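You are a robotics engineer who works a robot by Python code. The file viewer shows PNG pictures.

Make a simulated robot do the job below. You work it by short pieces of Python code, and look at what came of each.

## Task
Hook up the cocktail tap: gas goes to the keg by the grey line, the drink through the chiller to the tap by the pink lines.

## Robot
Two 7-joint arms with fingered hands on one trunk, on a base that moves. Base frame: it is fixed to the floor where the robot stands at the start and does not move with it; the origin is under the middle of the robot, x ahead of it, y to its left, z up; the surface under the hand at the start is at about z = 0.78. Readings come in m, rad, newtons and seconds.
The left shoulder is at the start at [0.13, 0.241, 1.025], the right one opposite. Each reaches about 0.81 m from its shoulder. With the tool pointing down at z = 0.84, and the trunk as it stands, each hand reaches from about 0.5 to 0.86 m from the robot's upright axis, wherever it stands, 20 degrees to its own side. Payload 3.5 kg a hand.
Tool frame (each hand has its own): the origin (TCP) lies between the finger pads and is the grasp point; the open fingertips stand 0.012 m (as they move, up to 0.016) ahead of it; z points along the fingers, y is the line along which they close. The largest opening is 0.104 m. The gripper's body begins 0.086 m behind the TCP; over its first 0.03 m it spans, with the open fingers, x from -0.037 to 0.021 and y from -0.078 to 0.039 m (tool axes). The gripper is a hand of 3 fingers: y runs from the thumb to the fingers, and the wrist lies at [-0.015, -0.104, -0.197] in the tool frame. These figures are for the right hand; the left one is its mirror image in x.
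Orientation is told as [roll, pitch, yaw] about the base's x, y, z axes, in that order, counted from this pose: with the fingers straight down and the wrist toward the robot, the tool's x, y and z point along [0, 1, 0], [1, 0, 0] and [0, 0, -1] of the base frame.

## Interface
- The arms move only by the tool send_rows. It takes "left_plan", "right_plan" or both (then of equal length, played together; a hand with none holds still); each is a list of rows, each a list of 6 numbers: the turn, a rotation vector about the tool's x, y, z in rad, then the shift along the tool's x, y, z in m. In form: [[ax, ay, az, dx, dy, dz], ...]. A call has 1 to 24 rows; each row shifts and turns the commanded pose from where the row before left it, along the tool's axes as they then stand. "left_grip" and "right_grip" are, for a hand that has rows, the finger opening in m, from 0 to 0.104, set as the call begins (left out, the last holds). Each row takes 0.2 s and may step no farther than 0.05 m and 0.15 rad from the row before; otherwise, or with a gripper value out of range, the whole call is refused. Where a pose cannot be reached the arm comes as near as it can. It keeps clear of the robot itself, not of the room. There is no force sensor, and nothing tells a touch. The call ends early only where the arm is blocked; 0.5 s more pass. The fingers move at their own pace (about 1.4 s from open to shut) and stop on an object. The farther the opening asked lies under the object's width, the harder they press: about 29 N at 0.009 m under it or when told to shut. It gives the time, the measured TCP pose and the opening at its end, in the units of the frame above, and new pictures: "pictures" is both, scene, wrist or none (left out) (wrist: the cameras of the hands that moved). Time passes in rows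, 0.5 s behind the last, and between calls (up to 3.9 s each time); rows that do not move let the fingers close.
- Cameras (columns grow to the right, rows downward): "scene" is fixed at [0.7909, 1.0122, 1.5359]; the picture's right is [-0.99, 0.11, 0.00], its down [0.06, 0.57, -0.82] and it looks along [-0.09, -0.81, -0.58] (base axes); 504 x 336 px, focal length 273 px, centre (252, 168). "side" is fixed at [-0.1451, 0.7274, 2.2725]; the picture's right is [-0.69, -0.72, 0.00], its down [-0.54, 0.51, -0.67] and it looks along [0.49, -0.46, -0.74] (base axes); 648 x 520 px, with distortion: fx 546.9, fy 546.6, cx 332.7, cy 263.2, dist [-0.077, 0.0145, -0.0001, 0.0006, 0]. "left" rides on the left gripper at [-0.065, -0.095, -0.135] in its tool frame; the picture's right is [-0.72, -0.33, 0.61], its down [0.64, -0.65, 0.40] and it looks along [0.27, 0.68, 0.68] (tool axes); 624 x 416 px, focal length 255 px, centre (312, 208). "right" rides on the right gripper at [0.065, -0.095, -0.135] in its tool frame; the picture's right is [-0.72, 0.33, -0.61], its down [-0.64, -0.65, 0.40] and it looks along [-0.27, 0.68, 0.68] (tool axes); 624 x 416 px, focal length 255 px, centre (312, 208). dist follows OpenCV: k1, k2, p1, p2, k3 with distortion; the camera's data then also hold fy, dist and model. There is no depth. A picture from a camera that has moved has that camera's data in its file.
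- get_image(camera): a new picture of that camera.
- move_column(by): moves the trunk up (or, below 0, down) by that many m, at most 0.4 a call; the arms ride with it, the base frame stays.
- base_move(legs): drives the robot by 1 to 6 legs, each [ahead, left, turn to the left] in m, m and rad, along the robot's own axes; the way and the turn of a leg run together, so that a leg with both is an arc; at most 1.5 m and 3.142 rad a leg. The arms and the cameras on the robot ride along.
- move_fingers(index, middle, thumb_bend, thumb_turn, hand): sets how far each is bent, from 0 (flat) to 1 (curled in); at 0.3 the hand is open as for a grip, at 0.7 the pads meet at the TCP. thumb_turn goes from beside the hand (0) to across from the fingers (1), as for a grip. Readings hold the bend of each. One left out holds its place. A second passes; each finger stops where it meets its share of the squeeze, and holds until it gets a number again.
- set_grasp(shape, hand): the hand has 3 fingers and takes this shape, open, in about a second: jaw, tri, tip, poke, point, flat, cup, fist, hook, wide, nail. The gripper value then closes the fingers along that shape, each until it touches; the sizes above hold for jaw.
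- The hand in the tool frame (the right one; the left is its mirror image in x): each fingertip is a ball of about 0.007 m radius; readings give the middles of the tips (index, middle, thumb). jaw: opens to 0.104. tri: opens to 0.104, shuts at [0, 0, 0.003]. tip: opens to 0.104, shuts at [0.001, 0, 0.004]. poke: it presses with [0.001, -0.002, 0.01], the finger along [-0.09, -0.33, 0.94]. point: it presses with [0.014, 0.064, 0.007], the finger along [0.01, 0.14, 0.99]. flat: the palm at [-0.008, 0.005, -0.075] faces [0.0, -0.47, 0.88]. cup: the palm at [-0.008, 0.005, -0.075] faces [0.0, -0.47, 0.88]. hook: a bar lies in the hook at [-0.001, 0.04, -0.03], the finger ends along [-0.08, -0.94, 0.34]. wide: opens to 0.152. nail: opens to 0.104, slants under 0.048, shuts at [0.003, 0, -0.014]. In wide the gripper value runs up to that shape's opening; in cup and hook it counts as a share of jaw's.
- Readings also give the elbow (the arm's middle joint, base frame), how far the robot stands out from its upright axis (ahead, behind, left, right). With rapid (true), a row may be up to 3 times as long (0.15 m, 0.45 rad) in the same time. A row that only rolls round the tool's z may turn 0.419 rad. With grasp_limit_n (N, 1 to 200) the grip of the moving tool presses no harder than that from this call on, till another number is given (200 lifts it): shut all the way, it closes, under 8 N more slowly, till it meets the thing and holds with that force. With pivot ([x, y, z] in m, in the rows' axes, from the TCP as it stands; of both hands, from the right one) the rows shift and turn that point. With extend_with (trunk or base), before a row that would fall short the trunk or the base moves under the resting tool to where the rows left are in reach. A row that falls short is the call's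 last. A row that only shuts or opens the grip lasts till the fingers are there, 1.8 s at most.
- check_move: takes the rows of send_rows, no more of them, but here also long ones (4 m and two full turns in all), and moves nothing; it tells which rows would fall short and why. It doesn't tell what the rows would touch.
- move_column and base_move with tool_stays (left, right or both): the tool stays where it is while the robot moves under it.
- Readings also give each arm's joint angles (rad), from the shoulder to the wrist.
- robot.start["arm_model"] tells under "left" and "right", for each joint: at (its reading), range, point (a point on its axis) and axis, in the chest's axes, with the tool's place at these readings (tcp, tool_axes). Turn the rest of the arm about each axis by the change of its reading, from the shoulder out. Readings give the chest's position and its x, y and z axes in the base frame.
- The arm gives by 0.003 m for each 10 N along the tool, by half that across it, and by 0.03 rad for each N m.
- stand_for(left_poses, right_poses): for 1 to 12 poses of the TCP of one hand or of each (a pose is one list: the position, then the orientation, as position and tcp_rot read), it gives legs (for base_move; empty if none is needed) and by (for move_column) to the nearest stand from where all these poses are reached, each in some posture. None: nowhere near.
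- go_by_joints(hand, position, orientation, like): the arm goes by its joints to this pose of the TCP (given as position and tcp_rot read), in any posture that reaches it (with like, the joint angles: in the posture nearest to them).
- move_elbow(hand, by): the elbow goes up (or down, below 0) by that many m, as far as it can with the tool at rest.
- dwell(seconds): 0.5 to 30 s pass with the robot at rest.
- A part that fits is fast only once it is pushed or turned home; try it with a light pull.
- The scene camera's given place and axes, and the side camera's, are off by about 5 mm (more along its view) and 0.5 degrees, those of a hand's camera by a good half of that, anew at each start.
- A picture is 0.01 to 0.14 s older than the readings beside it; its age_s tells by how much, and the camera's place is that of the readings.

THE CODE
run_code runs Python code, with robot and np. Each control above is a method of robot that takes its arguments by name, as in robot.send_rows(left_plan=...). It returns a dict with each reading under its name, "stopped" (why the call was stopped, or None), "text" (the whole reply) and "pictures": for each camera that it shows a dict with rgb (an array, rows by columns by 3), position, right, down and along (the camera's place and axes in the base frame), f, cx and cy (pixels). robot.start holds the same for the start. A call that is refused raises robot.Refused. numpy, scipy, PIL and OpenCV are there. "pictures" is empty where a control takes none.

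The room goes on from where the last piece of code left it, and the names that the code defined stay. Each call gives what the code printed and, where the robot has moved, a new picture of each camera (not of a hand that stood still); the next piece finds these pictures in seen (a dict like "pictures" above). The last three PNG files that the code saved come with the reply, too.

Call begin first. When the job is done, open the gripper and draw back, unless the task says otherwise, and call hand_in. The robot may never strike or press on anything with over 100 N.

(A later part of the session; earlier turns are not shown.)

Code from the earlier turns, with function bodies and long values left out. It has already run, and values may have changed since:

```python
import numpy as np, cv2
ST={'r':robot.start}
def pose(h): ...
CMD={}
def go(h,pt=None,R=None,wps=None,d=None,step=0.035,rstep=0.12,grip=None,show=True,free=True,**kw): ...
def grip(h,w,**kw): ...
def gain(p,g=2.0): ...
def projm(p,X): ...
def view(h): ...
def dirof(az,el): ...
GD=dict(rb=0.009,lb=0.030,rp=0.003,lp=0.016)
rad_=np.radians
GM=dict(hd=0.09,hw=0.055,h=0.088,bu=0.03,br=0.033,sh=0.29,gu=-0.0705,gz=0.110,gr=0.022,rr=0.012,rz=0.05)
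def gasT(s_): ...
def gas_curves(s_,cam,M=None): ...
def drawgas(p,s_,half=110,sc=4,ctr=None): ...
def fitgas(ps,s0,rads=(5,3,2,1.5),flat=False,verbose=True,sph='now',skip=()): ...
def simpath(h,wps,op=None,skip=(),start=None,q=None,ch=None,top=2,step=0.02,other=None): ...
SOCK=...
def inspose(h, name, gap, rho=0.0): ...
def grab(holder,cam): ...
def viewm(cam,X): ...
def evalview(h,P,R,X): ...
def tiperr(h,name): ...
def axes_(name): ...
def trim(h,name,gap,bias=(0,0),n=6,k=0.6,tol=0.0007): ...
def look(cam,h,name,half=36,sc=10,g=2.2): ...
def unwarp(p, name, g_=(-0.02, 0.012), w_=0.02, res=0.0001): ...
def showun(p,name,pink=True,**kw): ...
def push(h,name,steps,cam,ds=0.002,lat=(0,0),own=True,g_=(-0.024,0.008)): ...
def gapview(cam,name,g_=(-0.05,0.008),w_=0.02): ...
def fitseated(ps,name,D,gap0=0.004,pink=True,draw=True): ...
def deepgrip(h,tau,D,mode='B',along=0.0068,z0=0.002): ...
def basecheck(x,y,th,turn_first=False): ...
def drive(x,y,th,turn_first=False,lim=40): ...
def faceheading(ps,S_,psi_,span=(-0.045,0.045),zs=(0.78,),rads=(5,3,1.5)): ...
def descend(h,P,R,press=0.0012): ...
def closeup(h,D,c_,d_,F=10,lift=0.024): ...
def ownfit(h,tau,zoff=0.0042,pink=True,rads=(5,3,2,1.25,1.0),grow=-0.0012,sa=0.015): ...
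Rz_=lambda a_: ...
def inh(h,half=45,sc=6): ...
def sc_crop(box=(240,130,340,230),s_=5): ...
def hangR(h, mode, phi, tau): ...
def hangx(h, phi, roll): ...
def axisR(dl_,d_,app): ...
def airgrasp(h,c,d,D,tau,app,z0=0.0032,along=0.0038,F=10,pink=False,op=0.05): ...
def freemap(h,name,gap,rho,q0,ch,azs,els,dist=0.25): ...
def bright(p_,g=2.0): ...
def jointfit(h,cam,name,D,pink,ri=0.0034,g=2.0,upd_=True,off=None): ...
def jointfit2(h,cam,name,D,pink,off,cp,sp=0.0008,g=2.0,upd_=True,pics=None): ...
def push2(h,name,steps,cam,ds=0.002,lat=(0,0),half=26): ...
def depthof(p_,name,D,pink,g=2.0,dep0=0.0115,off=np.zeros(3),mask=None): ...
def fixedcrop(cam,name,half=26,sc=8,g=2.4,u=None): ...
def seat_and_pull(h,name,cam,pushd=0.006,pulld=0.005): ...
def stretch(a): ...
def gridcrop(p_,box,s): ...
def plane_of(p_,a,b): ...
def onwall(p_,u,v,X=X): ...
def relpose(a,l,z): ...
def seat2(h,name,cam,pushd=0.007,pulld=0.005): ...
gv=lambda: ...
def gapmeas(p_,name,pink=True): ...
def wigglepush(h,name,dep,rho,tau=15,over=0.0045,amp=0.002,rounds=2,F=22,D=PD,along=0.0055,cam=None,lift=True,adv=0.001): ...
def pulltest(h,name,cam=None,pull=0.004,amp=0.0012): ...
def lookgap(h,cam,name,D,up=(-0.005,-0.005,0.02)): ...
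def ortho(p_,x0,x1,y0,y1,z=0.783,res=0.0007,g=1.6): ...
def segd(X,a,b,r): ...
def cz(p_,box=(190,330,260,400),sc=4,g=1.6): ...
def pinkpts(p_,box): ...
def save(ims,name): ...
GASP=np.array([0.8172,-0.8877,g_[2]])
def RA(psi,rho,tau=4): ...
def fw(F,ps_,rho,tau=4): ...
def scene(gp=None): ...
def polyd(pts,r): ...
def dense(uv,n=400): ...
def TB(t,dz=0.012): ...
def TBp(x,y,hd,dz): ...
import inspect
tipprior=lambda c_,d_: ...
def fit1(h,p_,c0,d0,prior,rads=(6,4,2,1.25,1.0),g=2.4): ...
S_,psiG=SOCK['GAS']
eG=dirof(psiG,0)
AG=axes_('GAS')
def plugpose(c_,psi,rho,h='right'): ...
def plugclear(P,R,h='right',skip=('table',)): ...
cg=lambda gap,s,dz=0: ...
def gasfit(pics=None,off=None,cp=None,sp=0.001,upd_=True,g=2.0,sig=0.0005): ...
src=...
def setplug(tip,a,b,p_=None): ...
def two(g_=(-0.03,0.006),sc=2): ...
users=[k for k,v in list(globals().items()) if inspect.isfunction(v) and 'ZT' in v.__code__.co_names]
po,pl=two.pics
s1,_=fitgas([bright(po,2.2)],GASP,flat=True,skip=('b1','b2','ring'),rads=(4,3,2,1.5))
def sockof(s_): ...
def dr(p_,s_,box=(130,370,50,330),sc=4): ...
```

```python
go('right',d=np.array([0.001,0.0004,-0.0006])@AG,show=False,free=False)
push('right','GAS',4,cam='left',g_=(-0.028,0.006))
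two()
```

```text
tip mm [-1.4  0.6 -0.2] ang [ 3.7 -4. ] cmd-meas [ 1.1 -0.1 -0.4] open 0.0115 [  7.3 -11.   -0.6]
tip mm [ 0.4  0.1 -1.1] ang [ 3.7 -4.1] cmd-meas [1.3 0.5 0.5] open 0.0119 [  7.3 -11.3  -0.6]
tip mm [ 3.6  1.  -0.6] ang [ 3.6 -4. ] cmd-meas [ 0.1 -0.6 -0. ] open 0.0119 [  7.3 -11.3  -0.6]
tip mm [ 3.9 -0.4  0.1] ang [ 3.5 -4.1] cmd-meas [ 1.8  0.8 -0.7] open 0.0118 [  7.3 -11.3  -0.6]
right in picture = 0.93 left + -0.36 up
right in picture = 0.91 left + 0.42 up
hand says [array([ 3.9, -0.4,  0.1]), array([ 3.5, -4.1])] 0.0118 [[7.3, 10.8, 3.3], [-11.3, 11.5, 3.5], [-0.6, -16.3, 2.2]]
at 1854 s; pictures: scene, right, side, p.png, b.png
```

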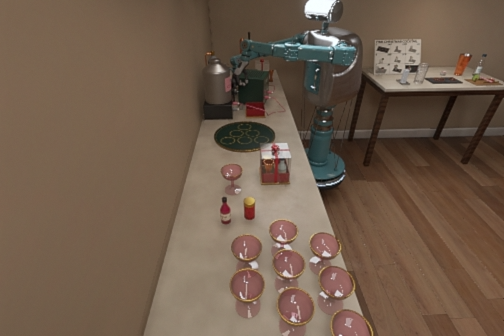

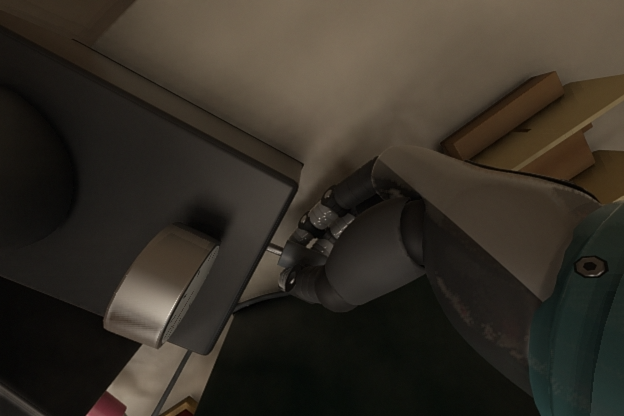

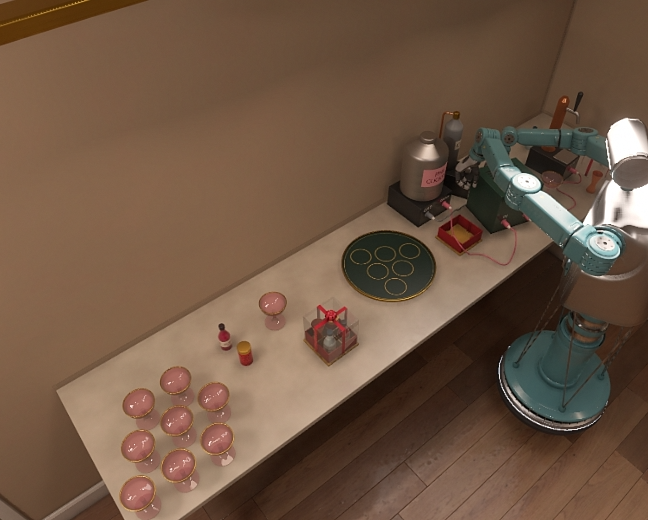

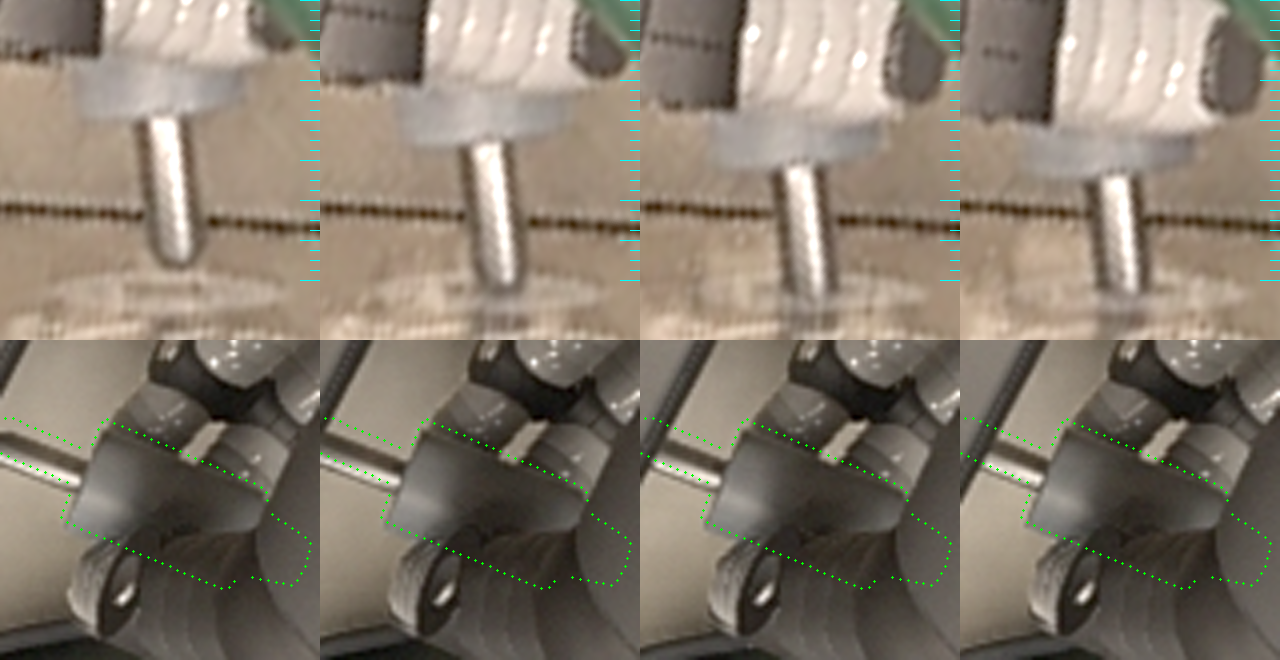

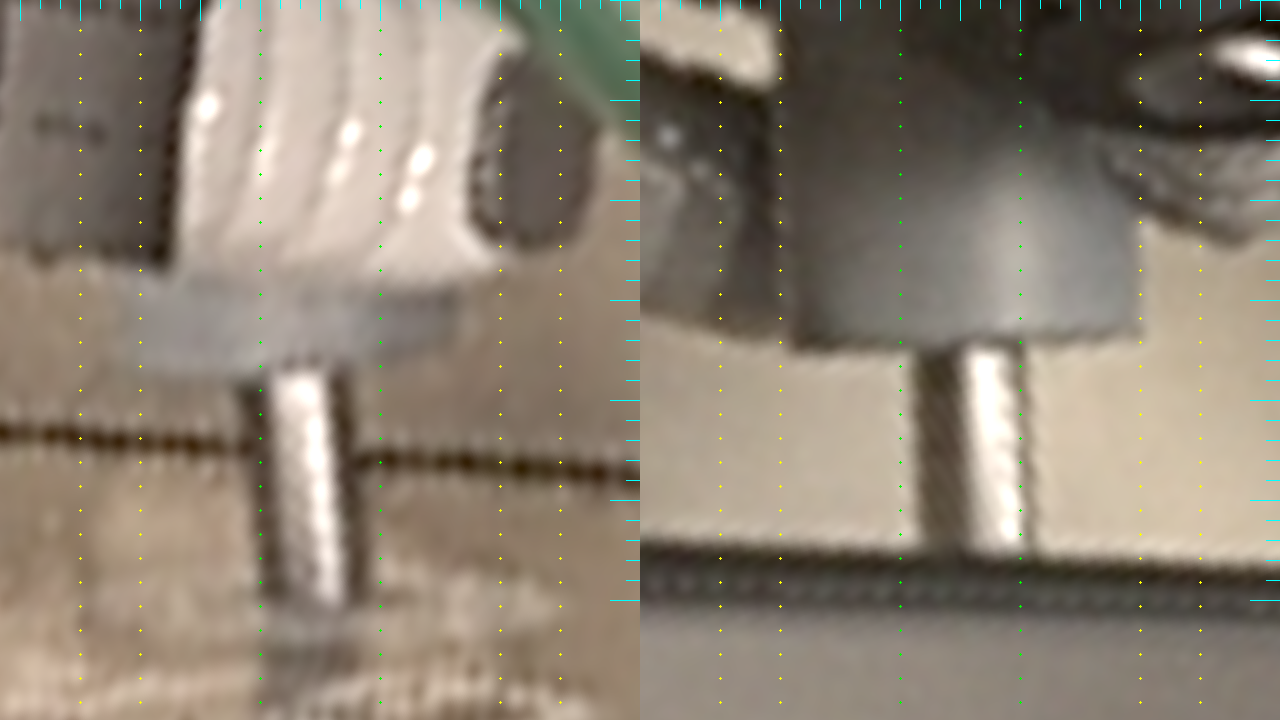

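```python
go('right',d=np.array([0.001,0.001,-0.0008])@AG,show=False,free=False)
grip('right',0.0,grasp_limit_n=16)
push('right','GAS',4,cam='left',g_=(-0.028,0.006),lat=(0.0002,-0.0002))
two()
```

```text
right at [ 0.7109 -0.9283  0.83  ] [0.139, 0.981, -1.373] meas-cmd mm [ 0.7 -0.4  1.2] rot [ 0.001  0.002 -0.001] open 0.0118 bend [0.67, 0.68, 0.64, 1.0] elb [0.4446, -1.1651, 1.0683] q [1.335, 0.782, -1.306, 1.175, 1.595, -1.218, 1.983] t 1854.8
  tips [[0.0049, 0.011, 0.0037], [-0.0112, 0.0107, 0.0029], [-0.0019, -0.0148, 0.0027]]
tip mm [ 7.5  1.  -0.6] ang [ 3.5 -3.9] cmd-meas [ 1.1  0.6 -1. ] open 0.0116 [  4.9 -11.2  -1.9]
tip mm [ 8.3  0.4 -0.6] ang [ 3.7 -4. ] cmd-meas [ 2.4  1.6 -1.2] open 0.0115 [  4.9 -11.2  -2.1]
tip mm [10.2 -0.2 -1.1] ang [ 3.6 -4. ] cmd-meas [ 2.5  2.3 -0.9] open 0.0115 [  4.9 -11.2  -2.1]
tip mm [11.9 -0.1 -2.1] ang [ 3.7 -4.2] cmd-meas [ 2.8  2.5 -0.2] open 0.0115 [  4.9 -11.2  -2.1]
right in picture = 0.93 left + -0.36 up
right in picture = 0.91 left + 0.42 up
hand says [array([11.9, -0.1, -2.1]), array([ 3.7, -4.2])] 0.0115 [[4.9, 11.0, 3.7], [-11.2, 10.7, 2.9], [-2.1, -15.3, 3.5]]
at 1857 s; pictures: scene, right, side, p.png, b.png
```

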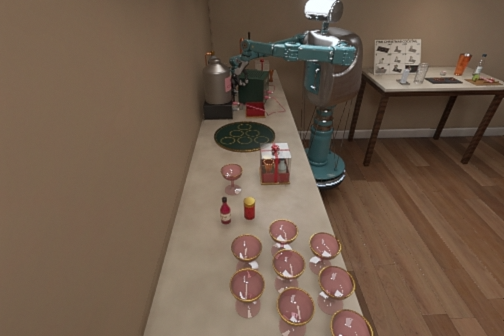

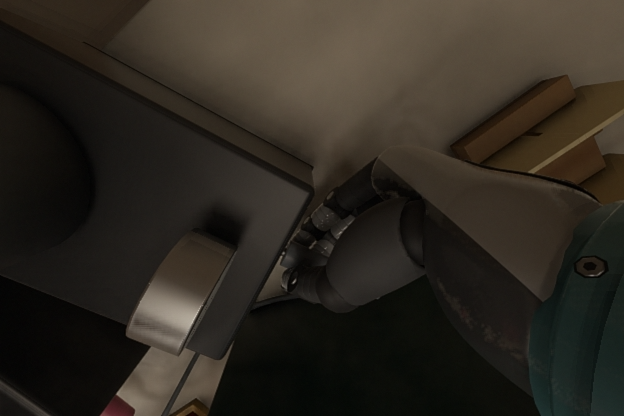

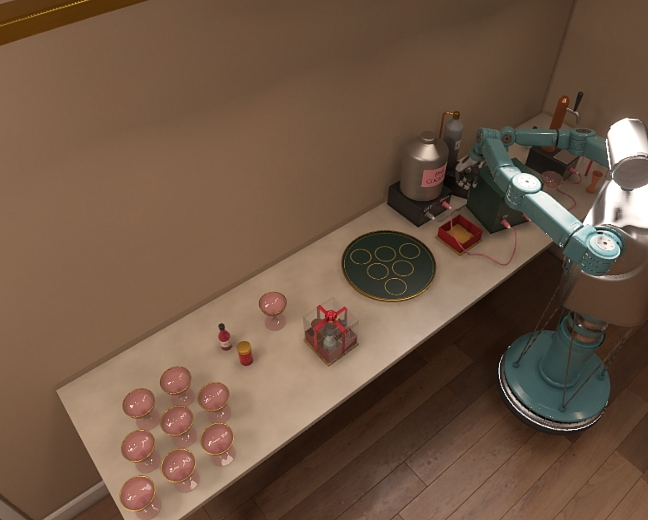

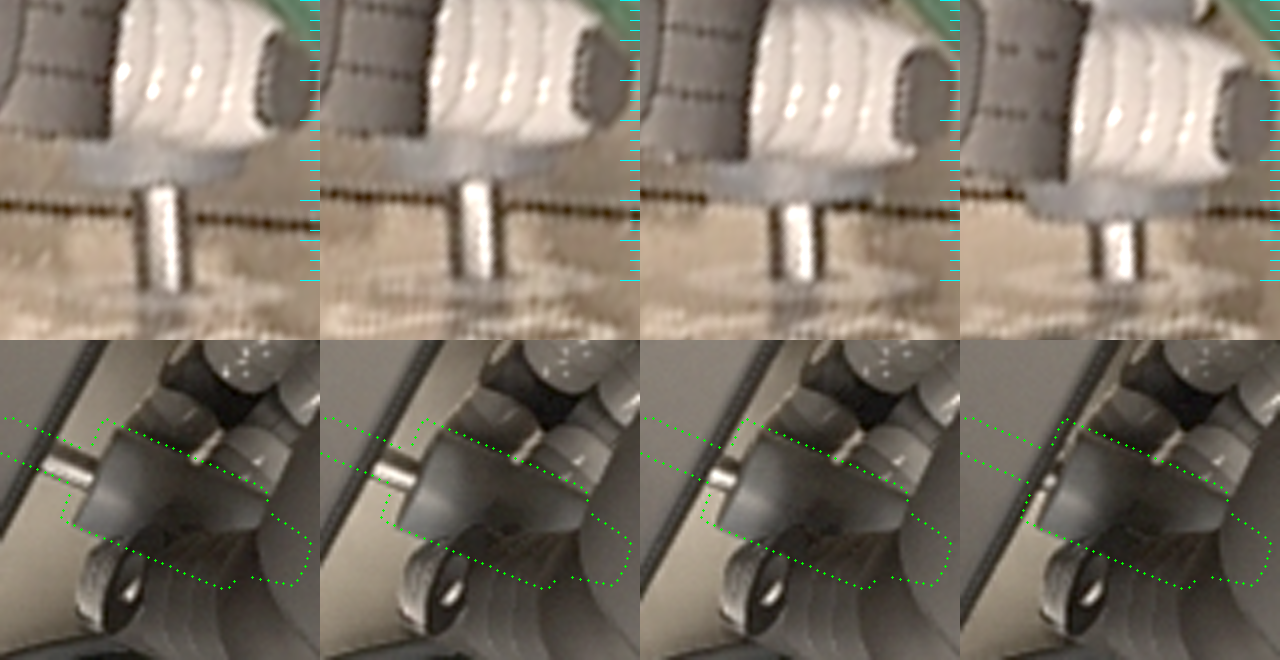

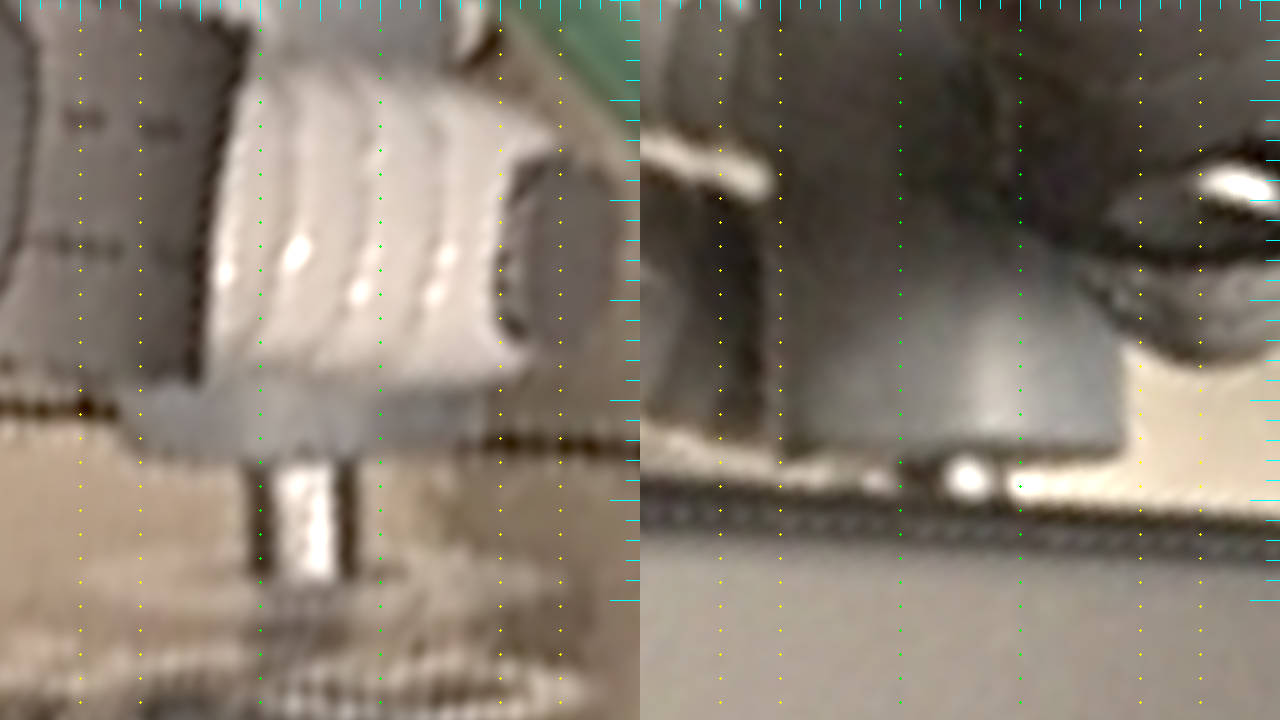

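```python
def wig(n,adv=0.0008,amp=0.0015,g_=(-0.034,0.006),cam='left'):
    h='right';ims=[]
    for r_ in range(n):
        p0,R_=CMD[h];p0=p0+adv*eG
        go(h,wps=[(p0+amp*(np.cos(a)*AG[1]+np.sin(a)*AG[2]),R_) for a in np.arange(0,4*np.pi,np.pi/2)]+[(p0,R_)],show=False,free=False)
        print('cmd-meas',np.round(AG@(CMD[h][0]-pose(h)[0])*1000,1),'hand',np.round(tiperr(h,'GAS')[0]*1000,1),np.round(np.array(ST['r'][h+'_fingertips'])[:,0]*1000,1),ST['r']['right_opening'])
        ims.append(gapview(cam,'GAS',g_=g_,w_=0.016))
    save(ims,'a.png')
go('right',d=np.array([0.0,-0.0018,0.0003])@AG,show=False,free=False)
wig(4,adv=0.001)
two()
```

```text
cmd-meas [ 2.4 -0.4  0.4] hand [13.2  1.  -2.3] [  4.4 -11.2  -2.1] 0.0111
cmd-meas [ 3.6 -0.5 -0.5] hand [13.   1.1 -1.4] [  4.4 -11.2  -0.9] 0.011
cmd-meas [ 2.6 -0.2 -0.2] hand [15.1  0.7 -1.7] [  4.4 -11.2  -1.9] 0.0111
cmd-meas [4.6 0.4 0.3] hand [14.1  0.3 -2.2] [  3.6 -11.2  -1.9] 0.0111
right in picture = 0.93 left + -0.36 up
right in picture = 0.91 left + 0.42 up
hand says [array([14.1,  0.3, -2.2]), array([ 4. , -4.1])] 0.0111 [[3.6, 9.5, 4.2], [-11.2, 10.7, 2.9], [-1.9, -15.6, 2.9]]
at 1865 s; pictures: scene, side, a.png, b.png
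```

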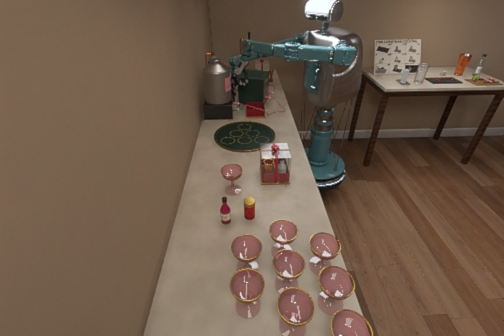

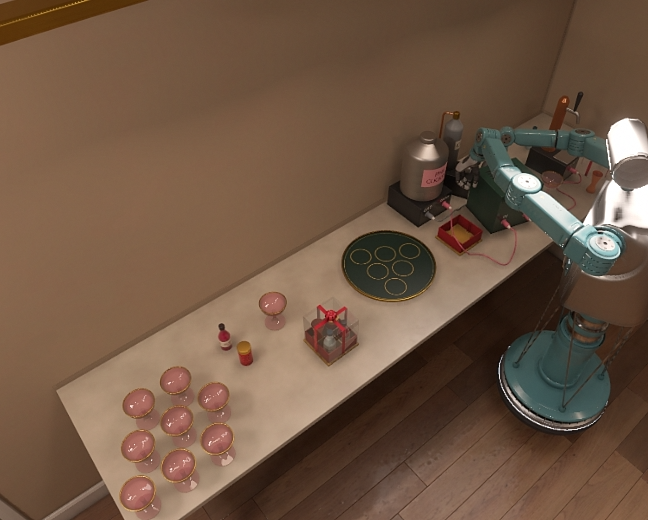

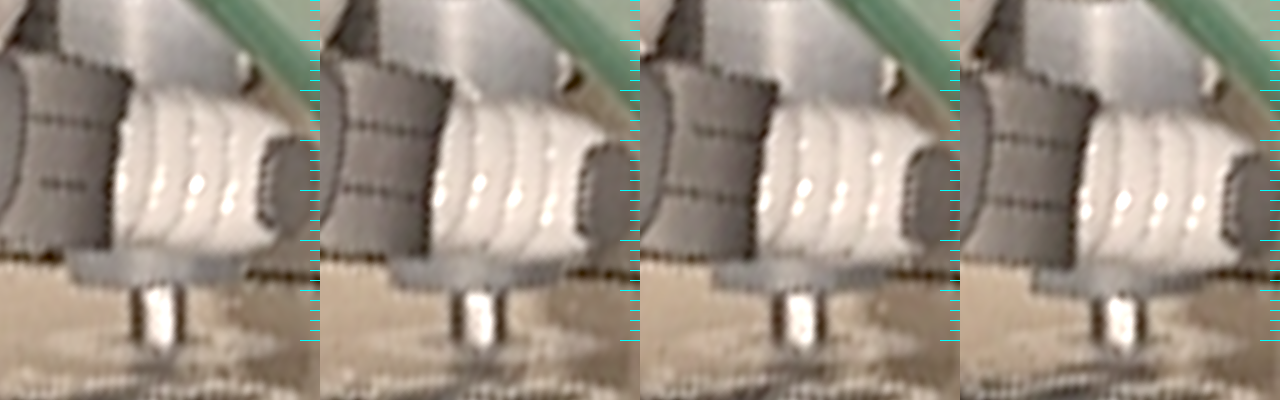

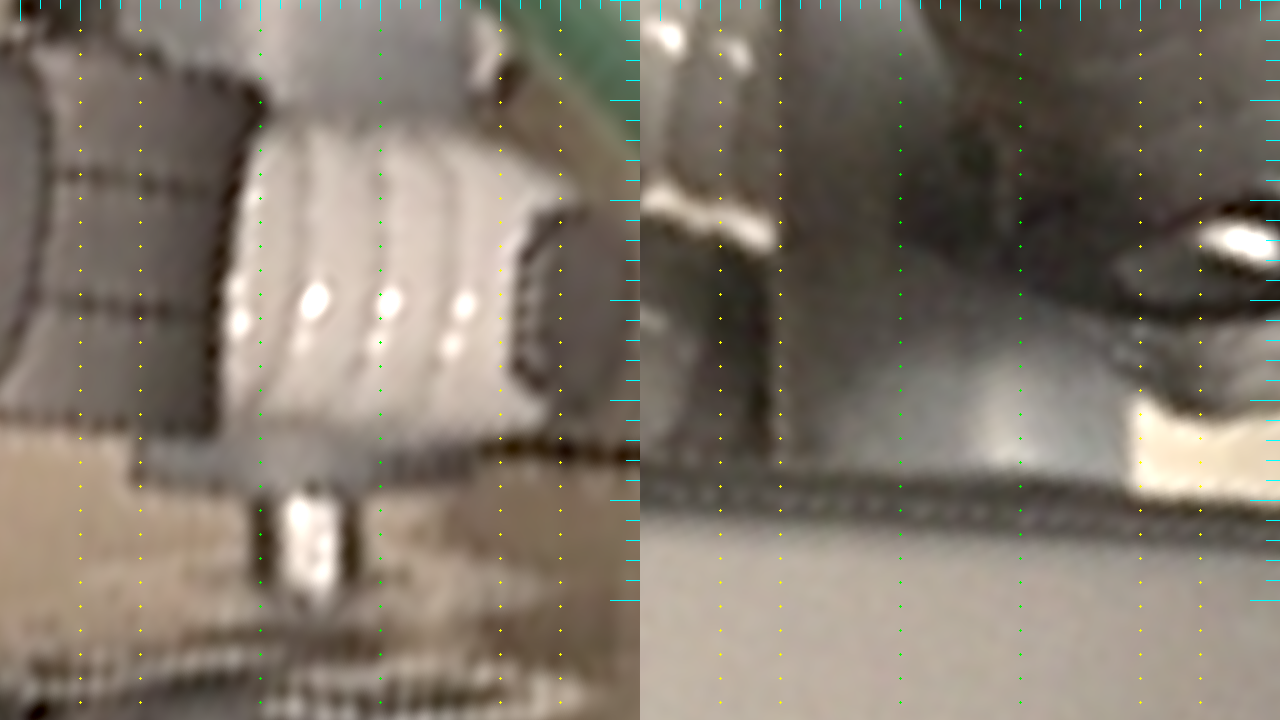

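```python
srcw=inspect.getsource(wigglepush).replace('def wigglepush','def wigglepushA').replace("'B'","'A'");exec(srcw)
ex=AG@(CMD['right'][0]-pose('right')[0]);go('right',d=-ex@AG,step=0.003,show=False,free=False)
grip('right',0.028)
deepgrip('right',10,GD,'A',along=0.003,z0=0.0025)
P,R=inspose('right','GAS',-0.0107,-53)
simpath('right',[(P,R),(P-0.035*R[:,2]-0.01*eG,R)],op=0.028)
save([gapview('left','GAS',g_=(-0.05,0.008),w_=0.02)],'b.png')
```

```text
right at [ 0.7164 -0.9261  0.8271] [0.139, 0.98, -1.373] meas-cmd mm [-1.3  0.5 -0.9] rot [ 0.     0.002 -0.001] open 0.0271 bend [0.59, 0.59, 0.6, 1.0] elb [0.4444, -1.1582, 1.0647] q [1.326, 0.752, -1.283, 1.124, 1.585, -1.23, 1.958] t 1867.2
  tips [[0.0055, 0.0212, 0.004], [-0.0103, 0.0207, 0.0043], [0.0002, -0.0242, 0.0028]]
 seg 0 ikerr 0.0000 margin 0.74 q [ 1.35  0.75 -1.3   1.13  1.56 -1.27  1.84] [(7.4, 'gasstand', 'index'), (18.4, 'table', 'middle')] other 161
 seg 1 ikerr 0.0000 margin 0.70 q [ 1.37  0.84 -1.28  1.19  1.59 -1.31  1.82] [(16.4, 'rack', 'middle'), (17.6, 'gasstand', 'index')] other 169
at 1867 s; pictures: scene, right, side, b.png
```

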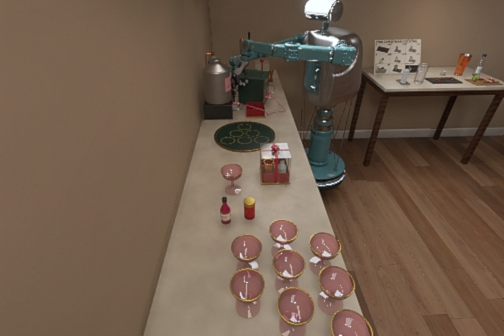

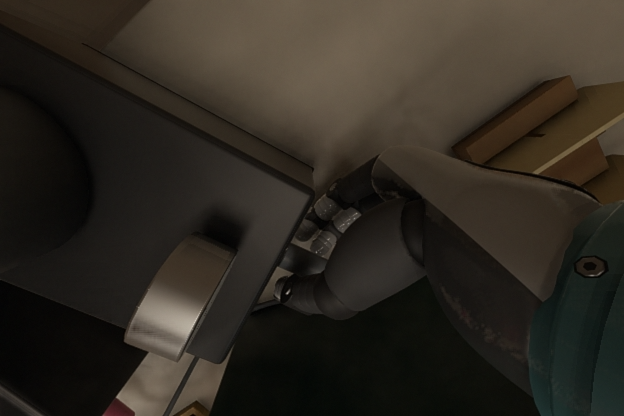

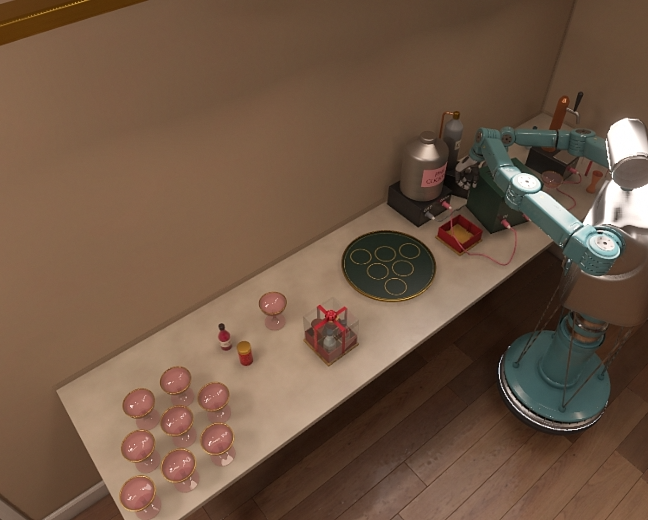

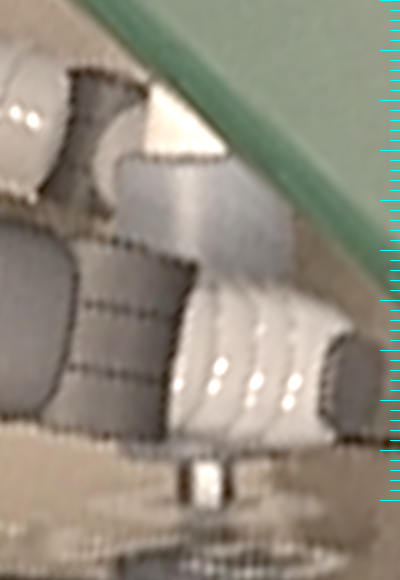

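```python
wigglepushA('right','GAS',0.0108,-53,tau=10,over=0.005,amp=0.002,rounds=4,F=22,D=GD,along=0.004,cam='left',lift=True,adv=0.0008)
```

```text
err mm [-0.9  0.1 -0.9] ang [-0.1  0. ]
  err mm [ 0.1 -0.7 -0.2] ang [-0.1  0. ]
right at [ 0.7109 -0.9295  0.831 ] [0.175, 0.925, -1.209] meas-cmd mm [-0.  -0.4 -0.5] rot [ 0.    -0.    -0.002] open 0.0118 bend [0.66, 0.66, 0.65, 1.0] elb [0.4508, -1.1561, 1.0666] q [1.347, 0.749, -1.292, 1.129, 1.559, -1.265, 1.845] t 1869.6
  tips [[0.0062, 0.012, 0.0034], [-0.0116, 0.0122, 0.0041], [0.0, -0.0156, 0.0027]]
cmd-meas [3.1 0.3 1.4] hand [13.  -0.4 -1.2] [  5.  -11.3  -1.3]
cmd-meas [ 3.4 -0.4  1.2] hand [13.5  0.2 -1. ] [  5.  -11.3  -1.3]
cmd-meas [ 3.8 -0.6  0.7] hand [13.8  0.6 -0.6] [  5.  -11.   -1.3]
cmd-meas [ 4.1 -1.   0.7] hand [14.3  1.  -0.6] [  5.  -11.   -1.3]
right at [ 0.7146 -0.9289  0.8327] [0.17, 0.924, -1.211] meas-cmd mm [ 0.6 -0.9  1.2] rot [-0.002  0.002  0.   ] open 0.0264 bend [0.59, 0.59, 0.6, 1.0] elb [0.4514, -1.1502, 1.0709] q [1.358, 0.737, -1.304, 1.103, 1.567, -1.269, 1.829] t 1880.5
  tips [[0.0049, 0.0214, 0.0043], [-0.0104, 0.0206, 0.0039], [-0.0005, -0.0218, 0.0027]]
at 1882 s; pictures: scene, right, side, a.png
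```

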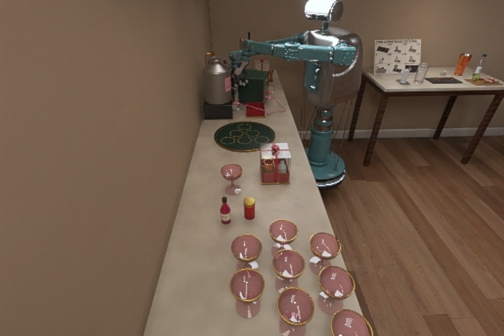

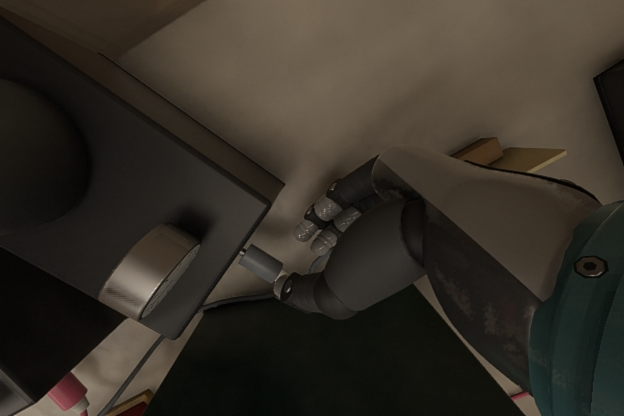

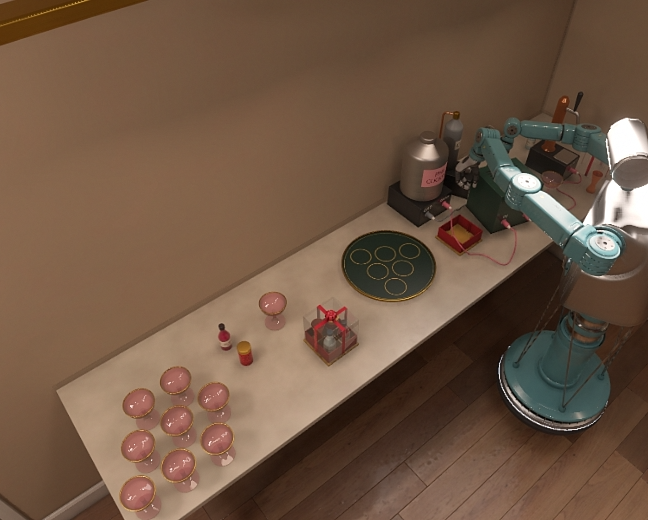

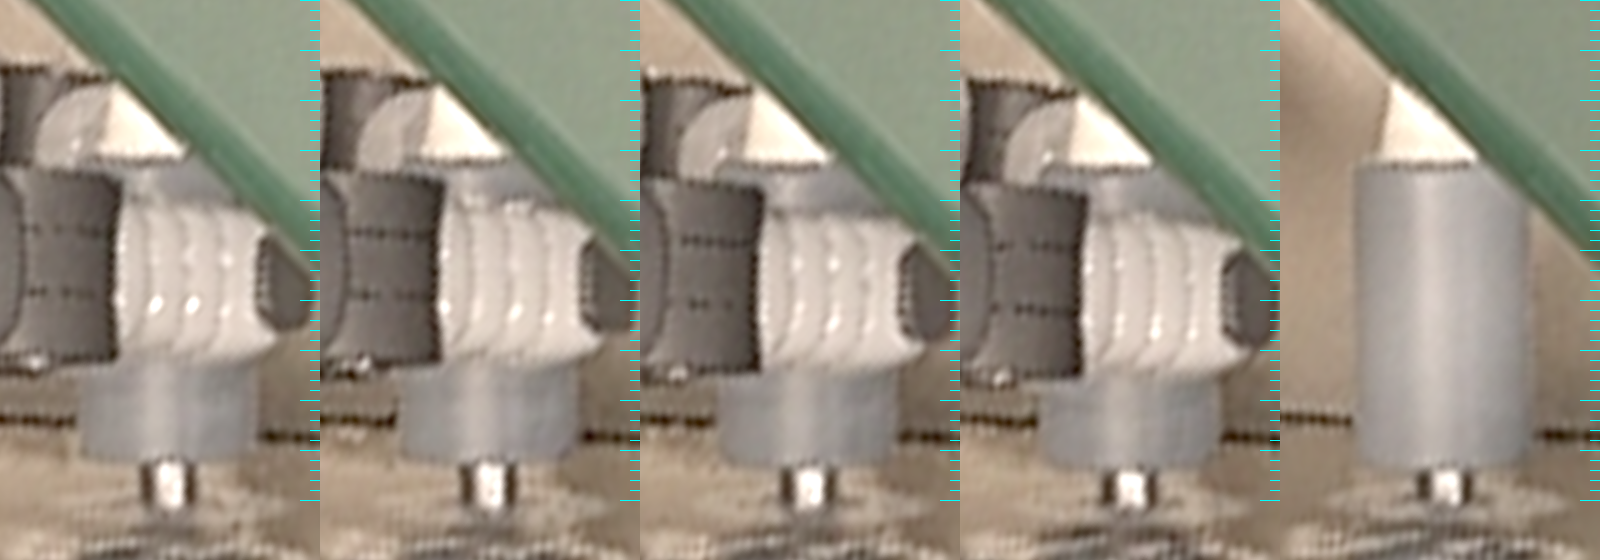

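```python
wigglepushA('right','GAS',0.0123,-53,tau=10,over=0.0062,amp=0.002,rounds=5,F=24,D=GD,along=0.0042,cam='left',lift=True,adv=0.0008)
```

```text
err mm [-0.9 -0.6 -1.8] ang [ 0.  -0.1]
  err mm [-1.4 -0.4 -0.4] ang [ 0.  -0.1]
  err mm [ 0.6 -0.6 -0. ] ang [-0.1 -0.1]
right at [ 0.7124 -0.9288  0.831 ] [0.17, 0.925, -1.211] meas-cmd mm [-0.4 -0.8 -1.1] rot [-0.001  0.002 -0.   ] open 0.0119 bend [0.65, 0.66, 0.65, 1.0] elb [0.451, -1.1526, 1.0742] q [1.374, 0.749, -1.337, 1.122, 1.587, -1.253, 1.841] t 1885.1
  tips [[0.0065, 0.0135, 0.0034], [-0.0115, 0.0131, 0.0027], [-0.0003, -0.014, 0.0036]]
cmd-meas [4.9 0.2 1.9] hand [14.7  0.2 -1.4] [  4.6 -12.6  -1. ]
cmd-meas [ 6.4 -0.1  2.7] hand [14.   0.5 -2.3] [  4.6 -12.6  -1.6]
cmd-meas [3.9 0.5 1.1] hand [17.3 -0.  -0.7] [  8.  -11.9  -0.4]
cmd-meas [ 4.2 -0.5  2.5] hand [17.8  1.  -1.9] [  5.1 -11.9  -1.3]
cmd-meas [ 3.7 -0.   2.7] hand [19.1  0.6 -2.1] [  5.1 -11.9  -1.3]
right at [ 0.718  -0.9267  0.8326] [0.172, 0.927, -1.21] meas-cmd mm [-0.1 -0.8  0.5] rot [ 0.002  0.002 -0.001] open 0.0279 bend [0.59, 0.59, 0.59, 1.0] elb [0.4533, -1.1457, 1.071] q [1.368, 0.724, -1.304, 1.086, 1.569, -1.274, 1.826] t 1898.7
  tips [[0.0054, 0.0208, 0.0045], [-0.0109, 0.0205, 0.0049], [-0.0007, -0.0211, 0.0028]]
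at 1900 s; pictures: scene, right, side, a.png
```

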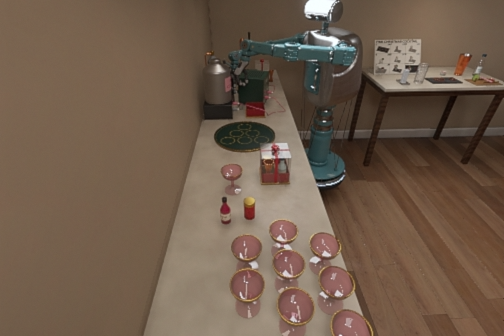

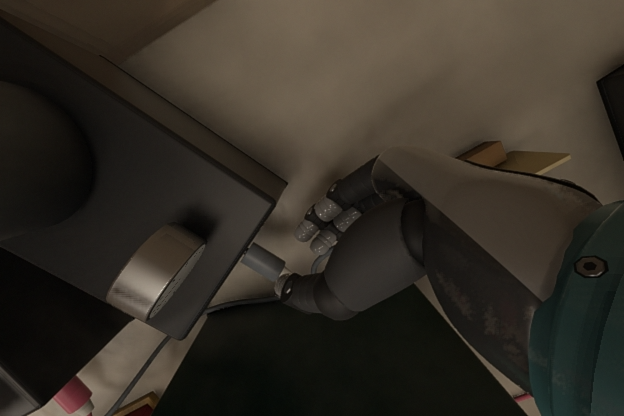

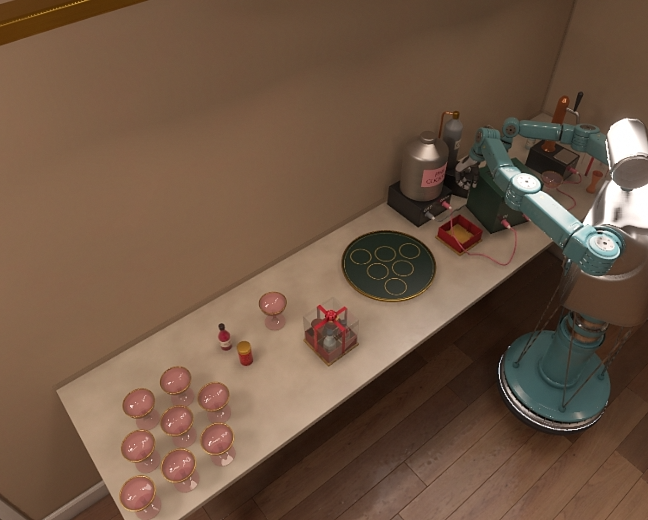

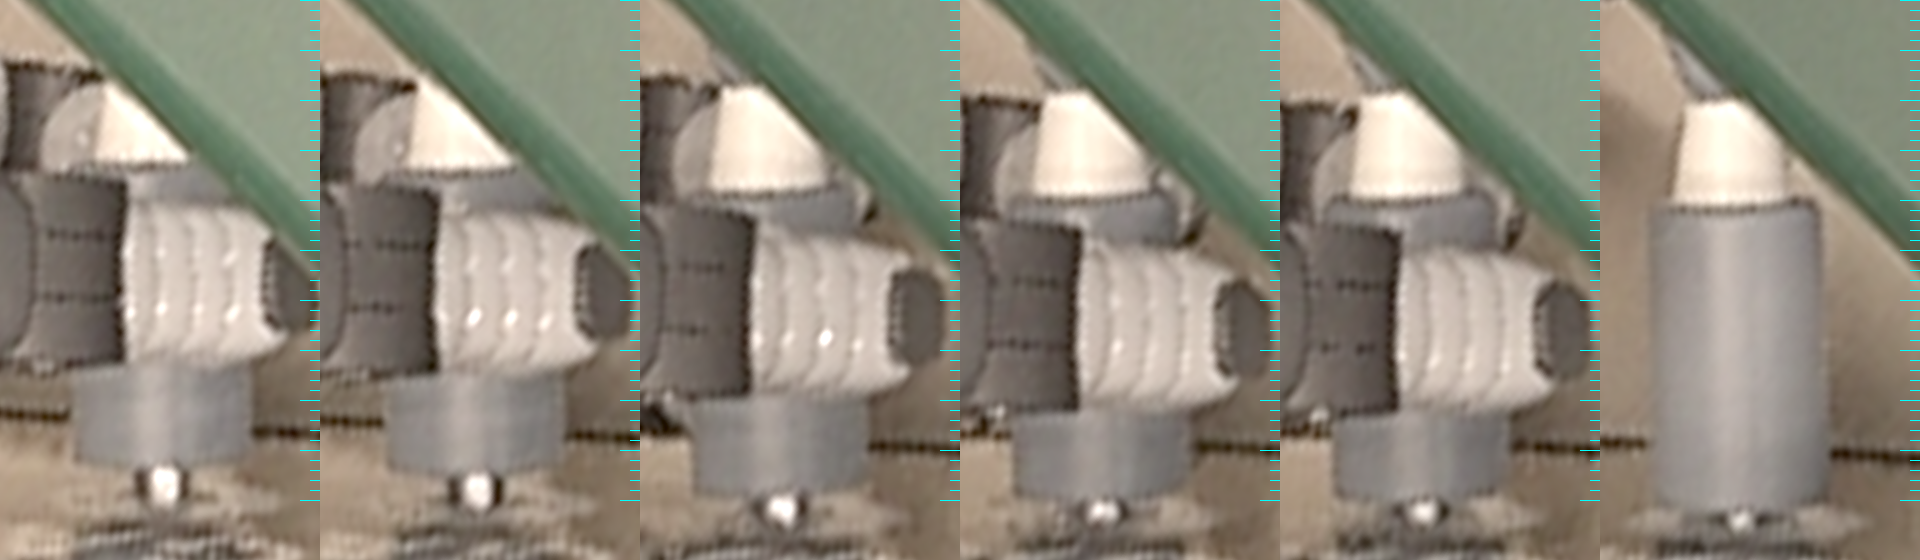

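```python
po2,pl2=view('right'),view('left')
s_old,_=fitgas([bright(two.pics[0],2.2),bright(two.pics[1],2.0)],GASP,flat=True,skip=('b1','b2','ring'),rads=(4,3,2,1.5))
s_new,_=fitgas([bright(po2,2.2),bright(pl2,2.0)],GASP,flat=True,skip=('b1','b2','ring'),rads=(6,4,3,2,1.5))
print(np.round(AG@(sockof(s_old)-S_)*1000,1),np.round(AG@(sockof(s_new)-S_)*1000,1),np.degrees([s_old[2],s_new[2]]))
for p_ in (po2,pl2):
    s_,_=fitgas([bright(p_,2.2)],s_new[:3],flat=True,skip=('b1','b2','ring'),rads=(4,3,2,1.5));print(np.round(AG@(sockof(s_)-S_)*1000,1))
save([dr(po2,s_new,box=(0,360,0,330),sc=3),dr(pl2,s_new,box=(0,200,330,624),sc=3)],'a.png')
```

```text
gas shift mm [  6.1 -41. ] turn 25.9 tilt [ 0. -0.] lift {'FL': 2.3, 'FR': 2.3, 'BL': 2.3, 'BR': 2.3} n 147 res 0.40
gas shift mm [  8.8 -40.6] turn 26.9 tilt [ 0. -0.] lift {'FL': 1.5, 'FR': 1.5, 'BL': 1.5, 'BR': 1.5} n 161 res 0.37
[-0.4  0.4  2.5] [ 2.2 -1.8  1.7] [20.273  21.2978]
gas shift mm [  8.8 -40.6] turn 27.0 tilt [-0. -0.] lift {'FL': 1.7, 'FR': 1.7, 'BL': 1.7, 'BR': 1.7} n 79 res 0.36
[ 2.3 -2.   1.9]
gas shift mm [  9.8 -41.9] turn 26.8 tilt [ 0. -0.] lift {'FL': -0.2, 'FR': -0.2, 'BL': -0.2, 'BR': -0.2} n 88 res 0.43
[ 2.7 -3.2 -0. ]
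at 1900 s; pictures: a.png
```

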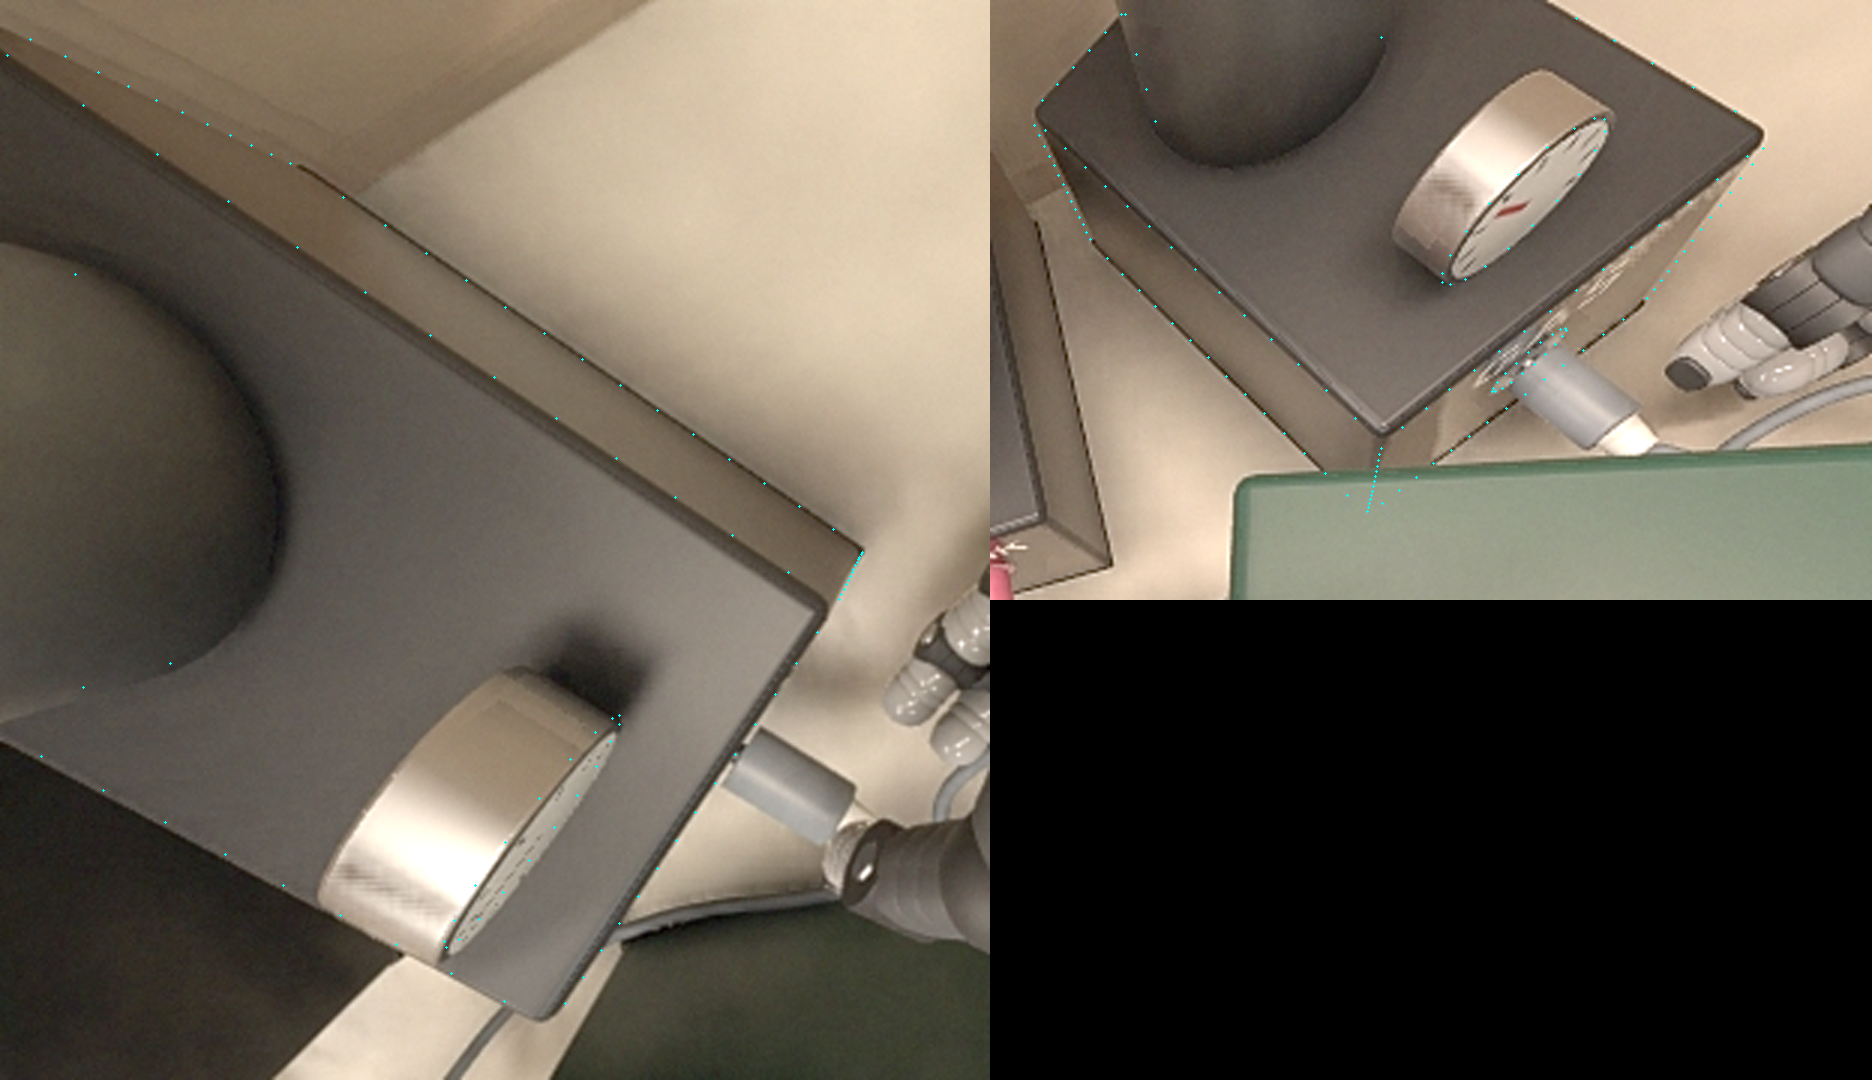

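```python
SOCKG_old=SOCK['GAS'];GASP_old=GASP.copy()
SOCK['GAS']=(S_+np.array([0.0026,-0.0019,0])@AG,psiG+rad_(0.8));GASP=np.array(s_new[:3])
S_,psiG=SOCK['GAS'];eG=dirof(psiG,0);AG=axes_('GAS')
wigglepushA('right','GAS',0.0143,-53,tau=10,over=0.0045,amp=0.0018,rounds=5,F=24,D=GD,along=0.0042,cam='left',lift=True,adv=0.0005)
```

```text
err mm [ 0.3 -2.5  1.3] ang [-0.3 -0.2]
  err mm [ 0.5 -0.2 -0.8] ang [-0.4 -0. ]
  err mm [-0.8  0.8  0.6] ang [-0.4 -0. ]
right at [ 0.7149 -0.9289  0.8282] [0.159, 0.926, -1.208] meas-cmd mm [-1.4 -0.5 -3.2] rot [-0.002  0.008 -0.001] open 0.0085 bend [0.65, 0.69, 0.66, 1.0] elb [0.4528, -1.1483, 1.0687] q [1.368, 0.728, -1.323, 1.084, 1.587, -1.269, 1.805] t 1904.0
  tips [[0.0131, 0.0107, 0.0043], [-0.0112, 0.0092, 0.0028], [0.0021, -0.013, 0.0026]]
cmd-meas [ 2.8 -1.8  3.8] hand [15.6  3.  -3.6] [  0.9 -10.8  -2.5]
cmd-meas [ 2.5 -1.5  1.5] hand [16.4  2.7 -1.4] [  2.1 -10.9  -0.6]
cmd-meas [ 2.6 -1.7  1.4] hand [16.8  2.8 -1.4] [  2.1 -10.9  -1.5]
cmd-meas [ 2.4 -1.4  3.5] hand [17.5  2.5 -3.5] [  5.1 -11.9  -2.3]
cmd-meas [ 3.1 -1.4  5. ] hand [17.3  2.5 -5. ] [  8.1 -11.6  -0.9]
right at [ 0.7185 -0.9273  0.8311] [0.18, 0.926, -1.186] meas-cmd mm [-0.9 -0.1 -0.3] rot [ 0.003 -0.003  0.004] open 0.0287 bend [0.59, 0.59, 0.59, 1.0] elb [0.4537, -1.1437, 1.0706] q [1.36, 0.714, -1.29, 1.063, 1.567, -1.276, 1.791] t 1917.7
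  tips [[0.0063, 0.0208, 0.004], [-0.0112, 0.0217, 0.0046], [-0.0003, -0.022, 0.0034]]
at 1919 s; pictures: scene, right, side, a.png
```

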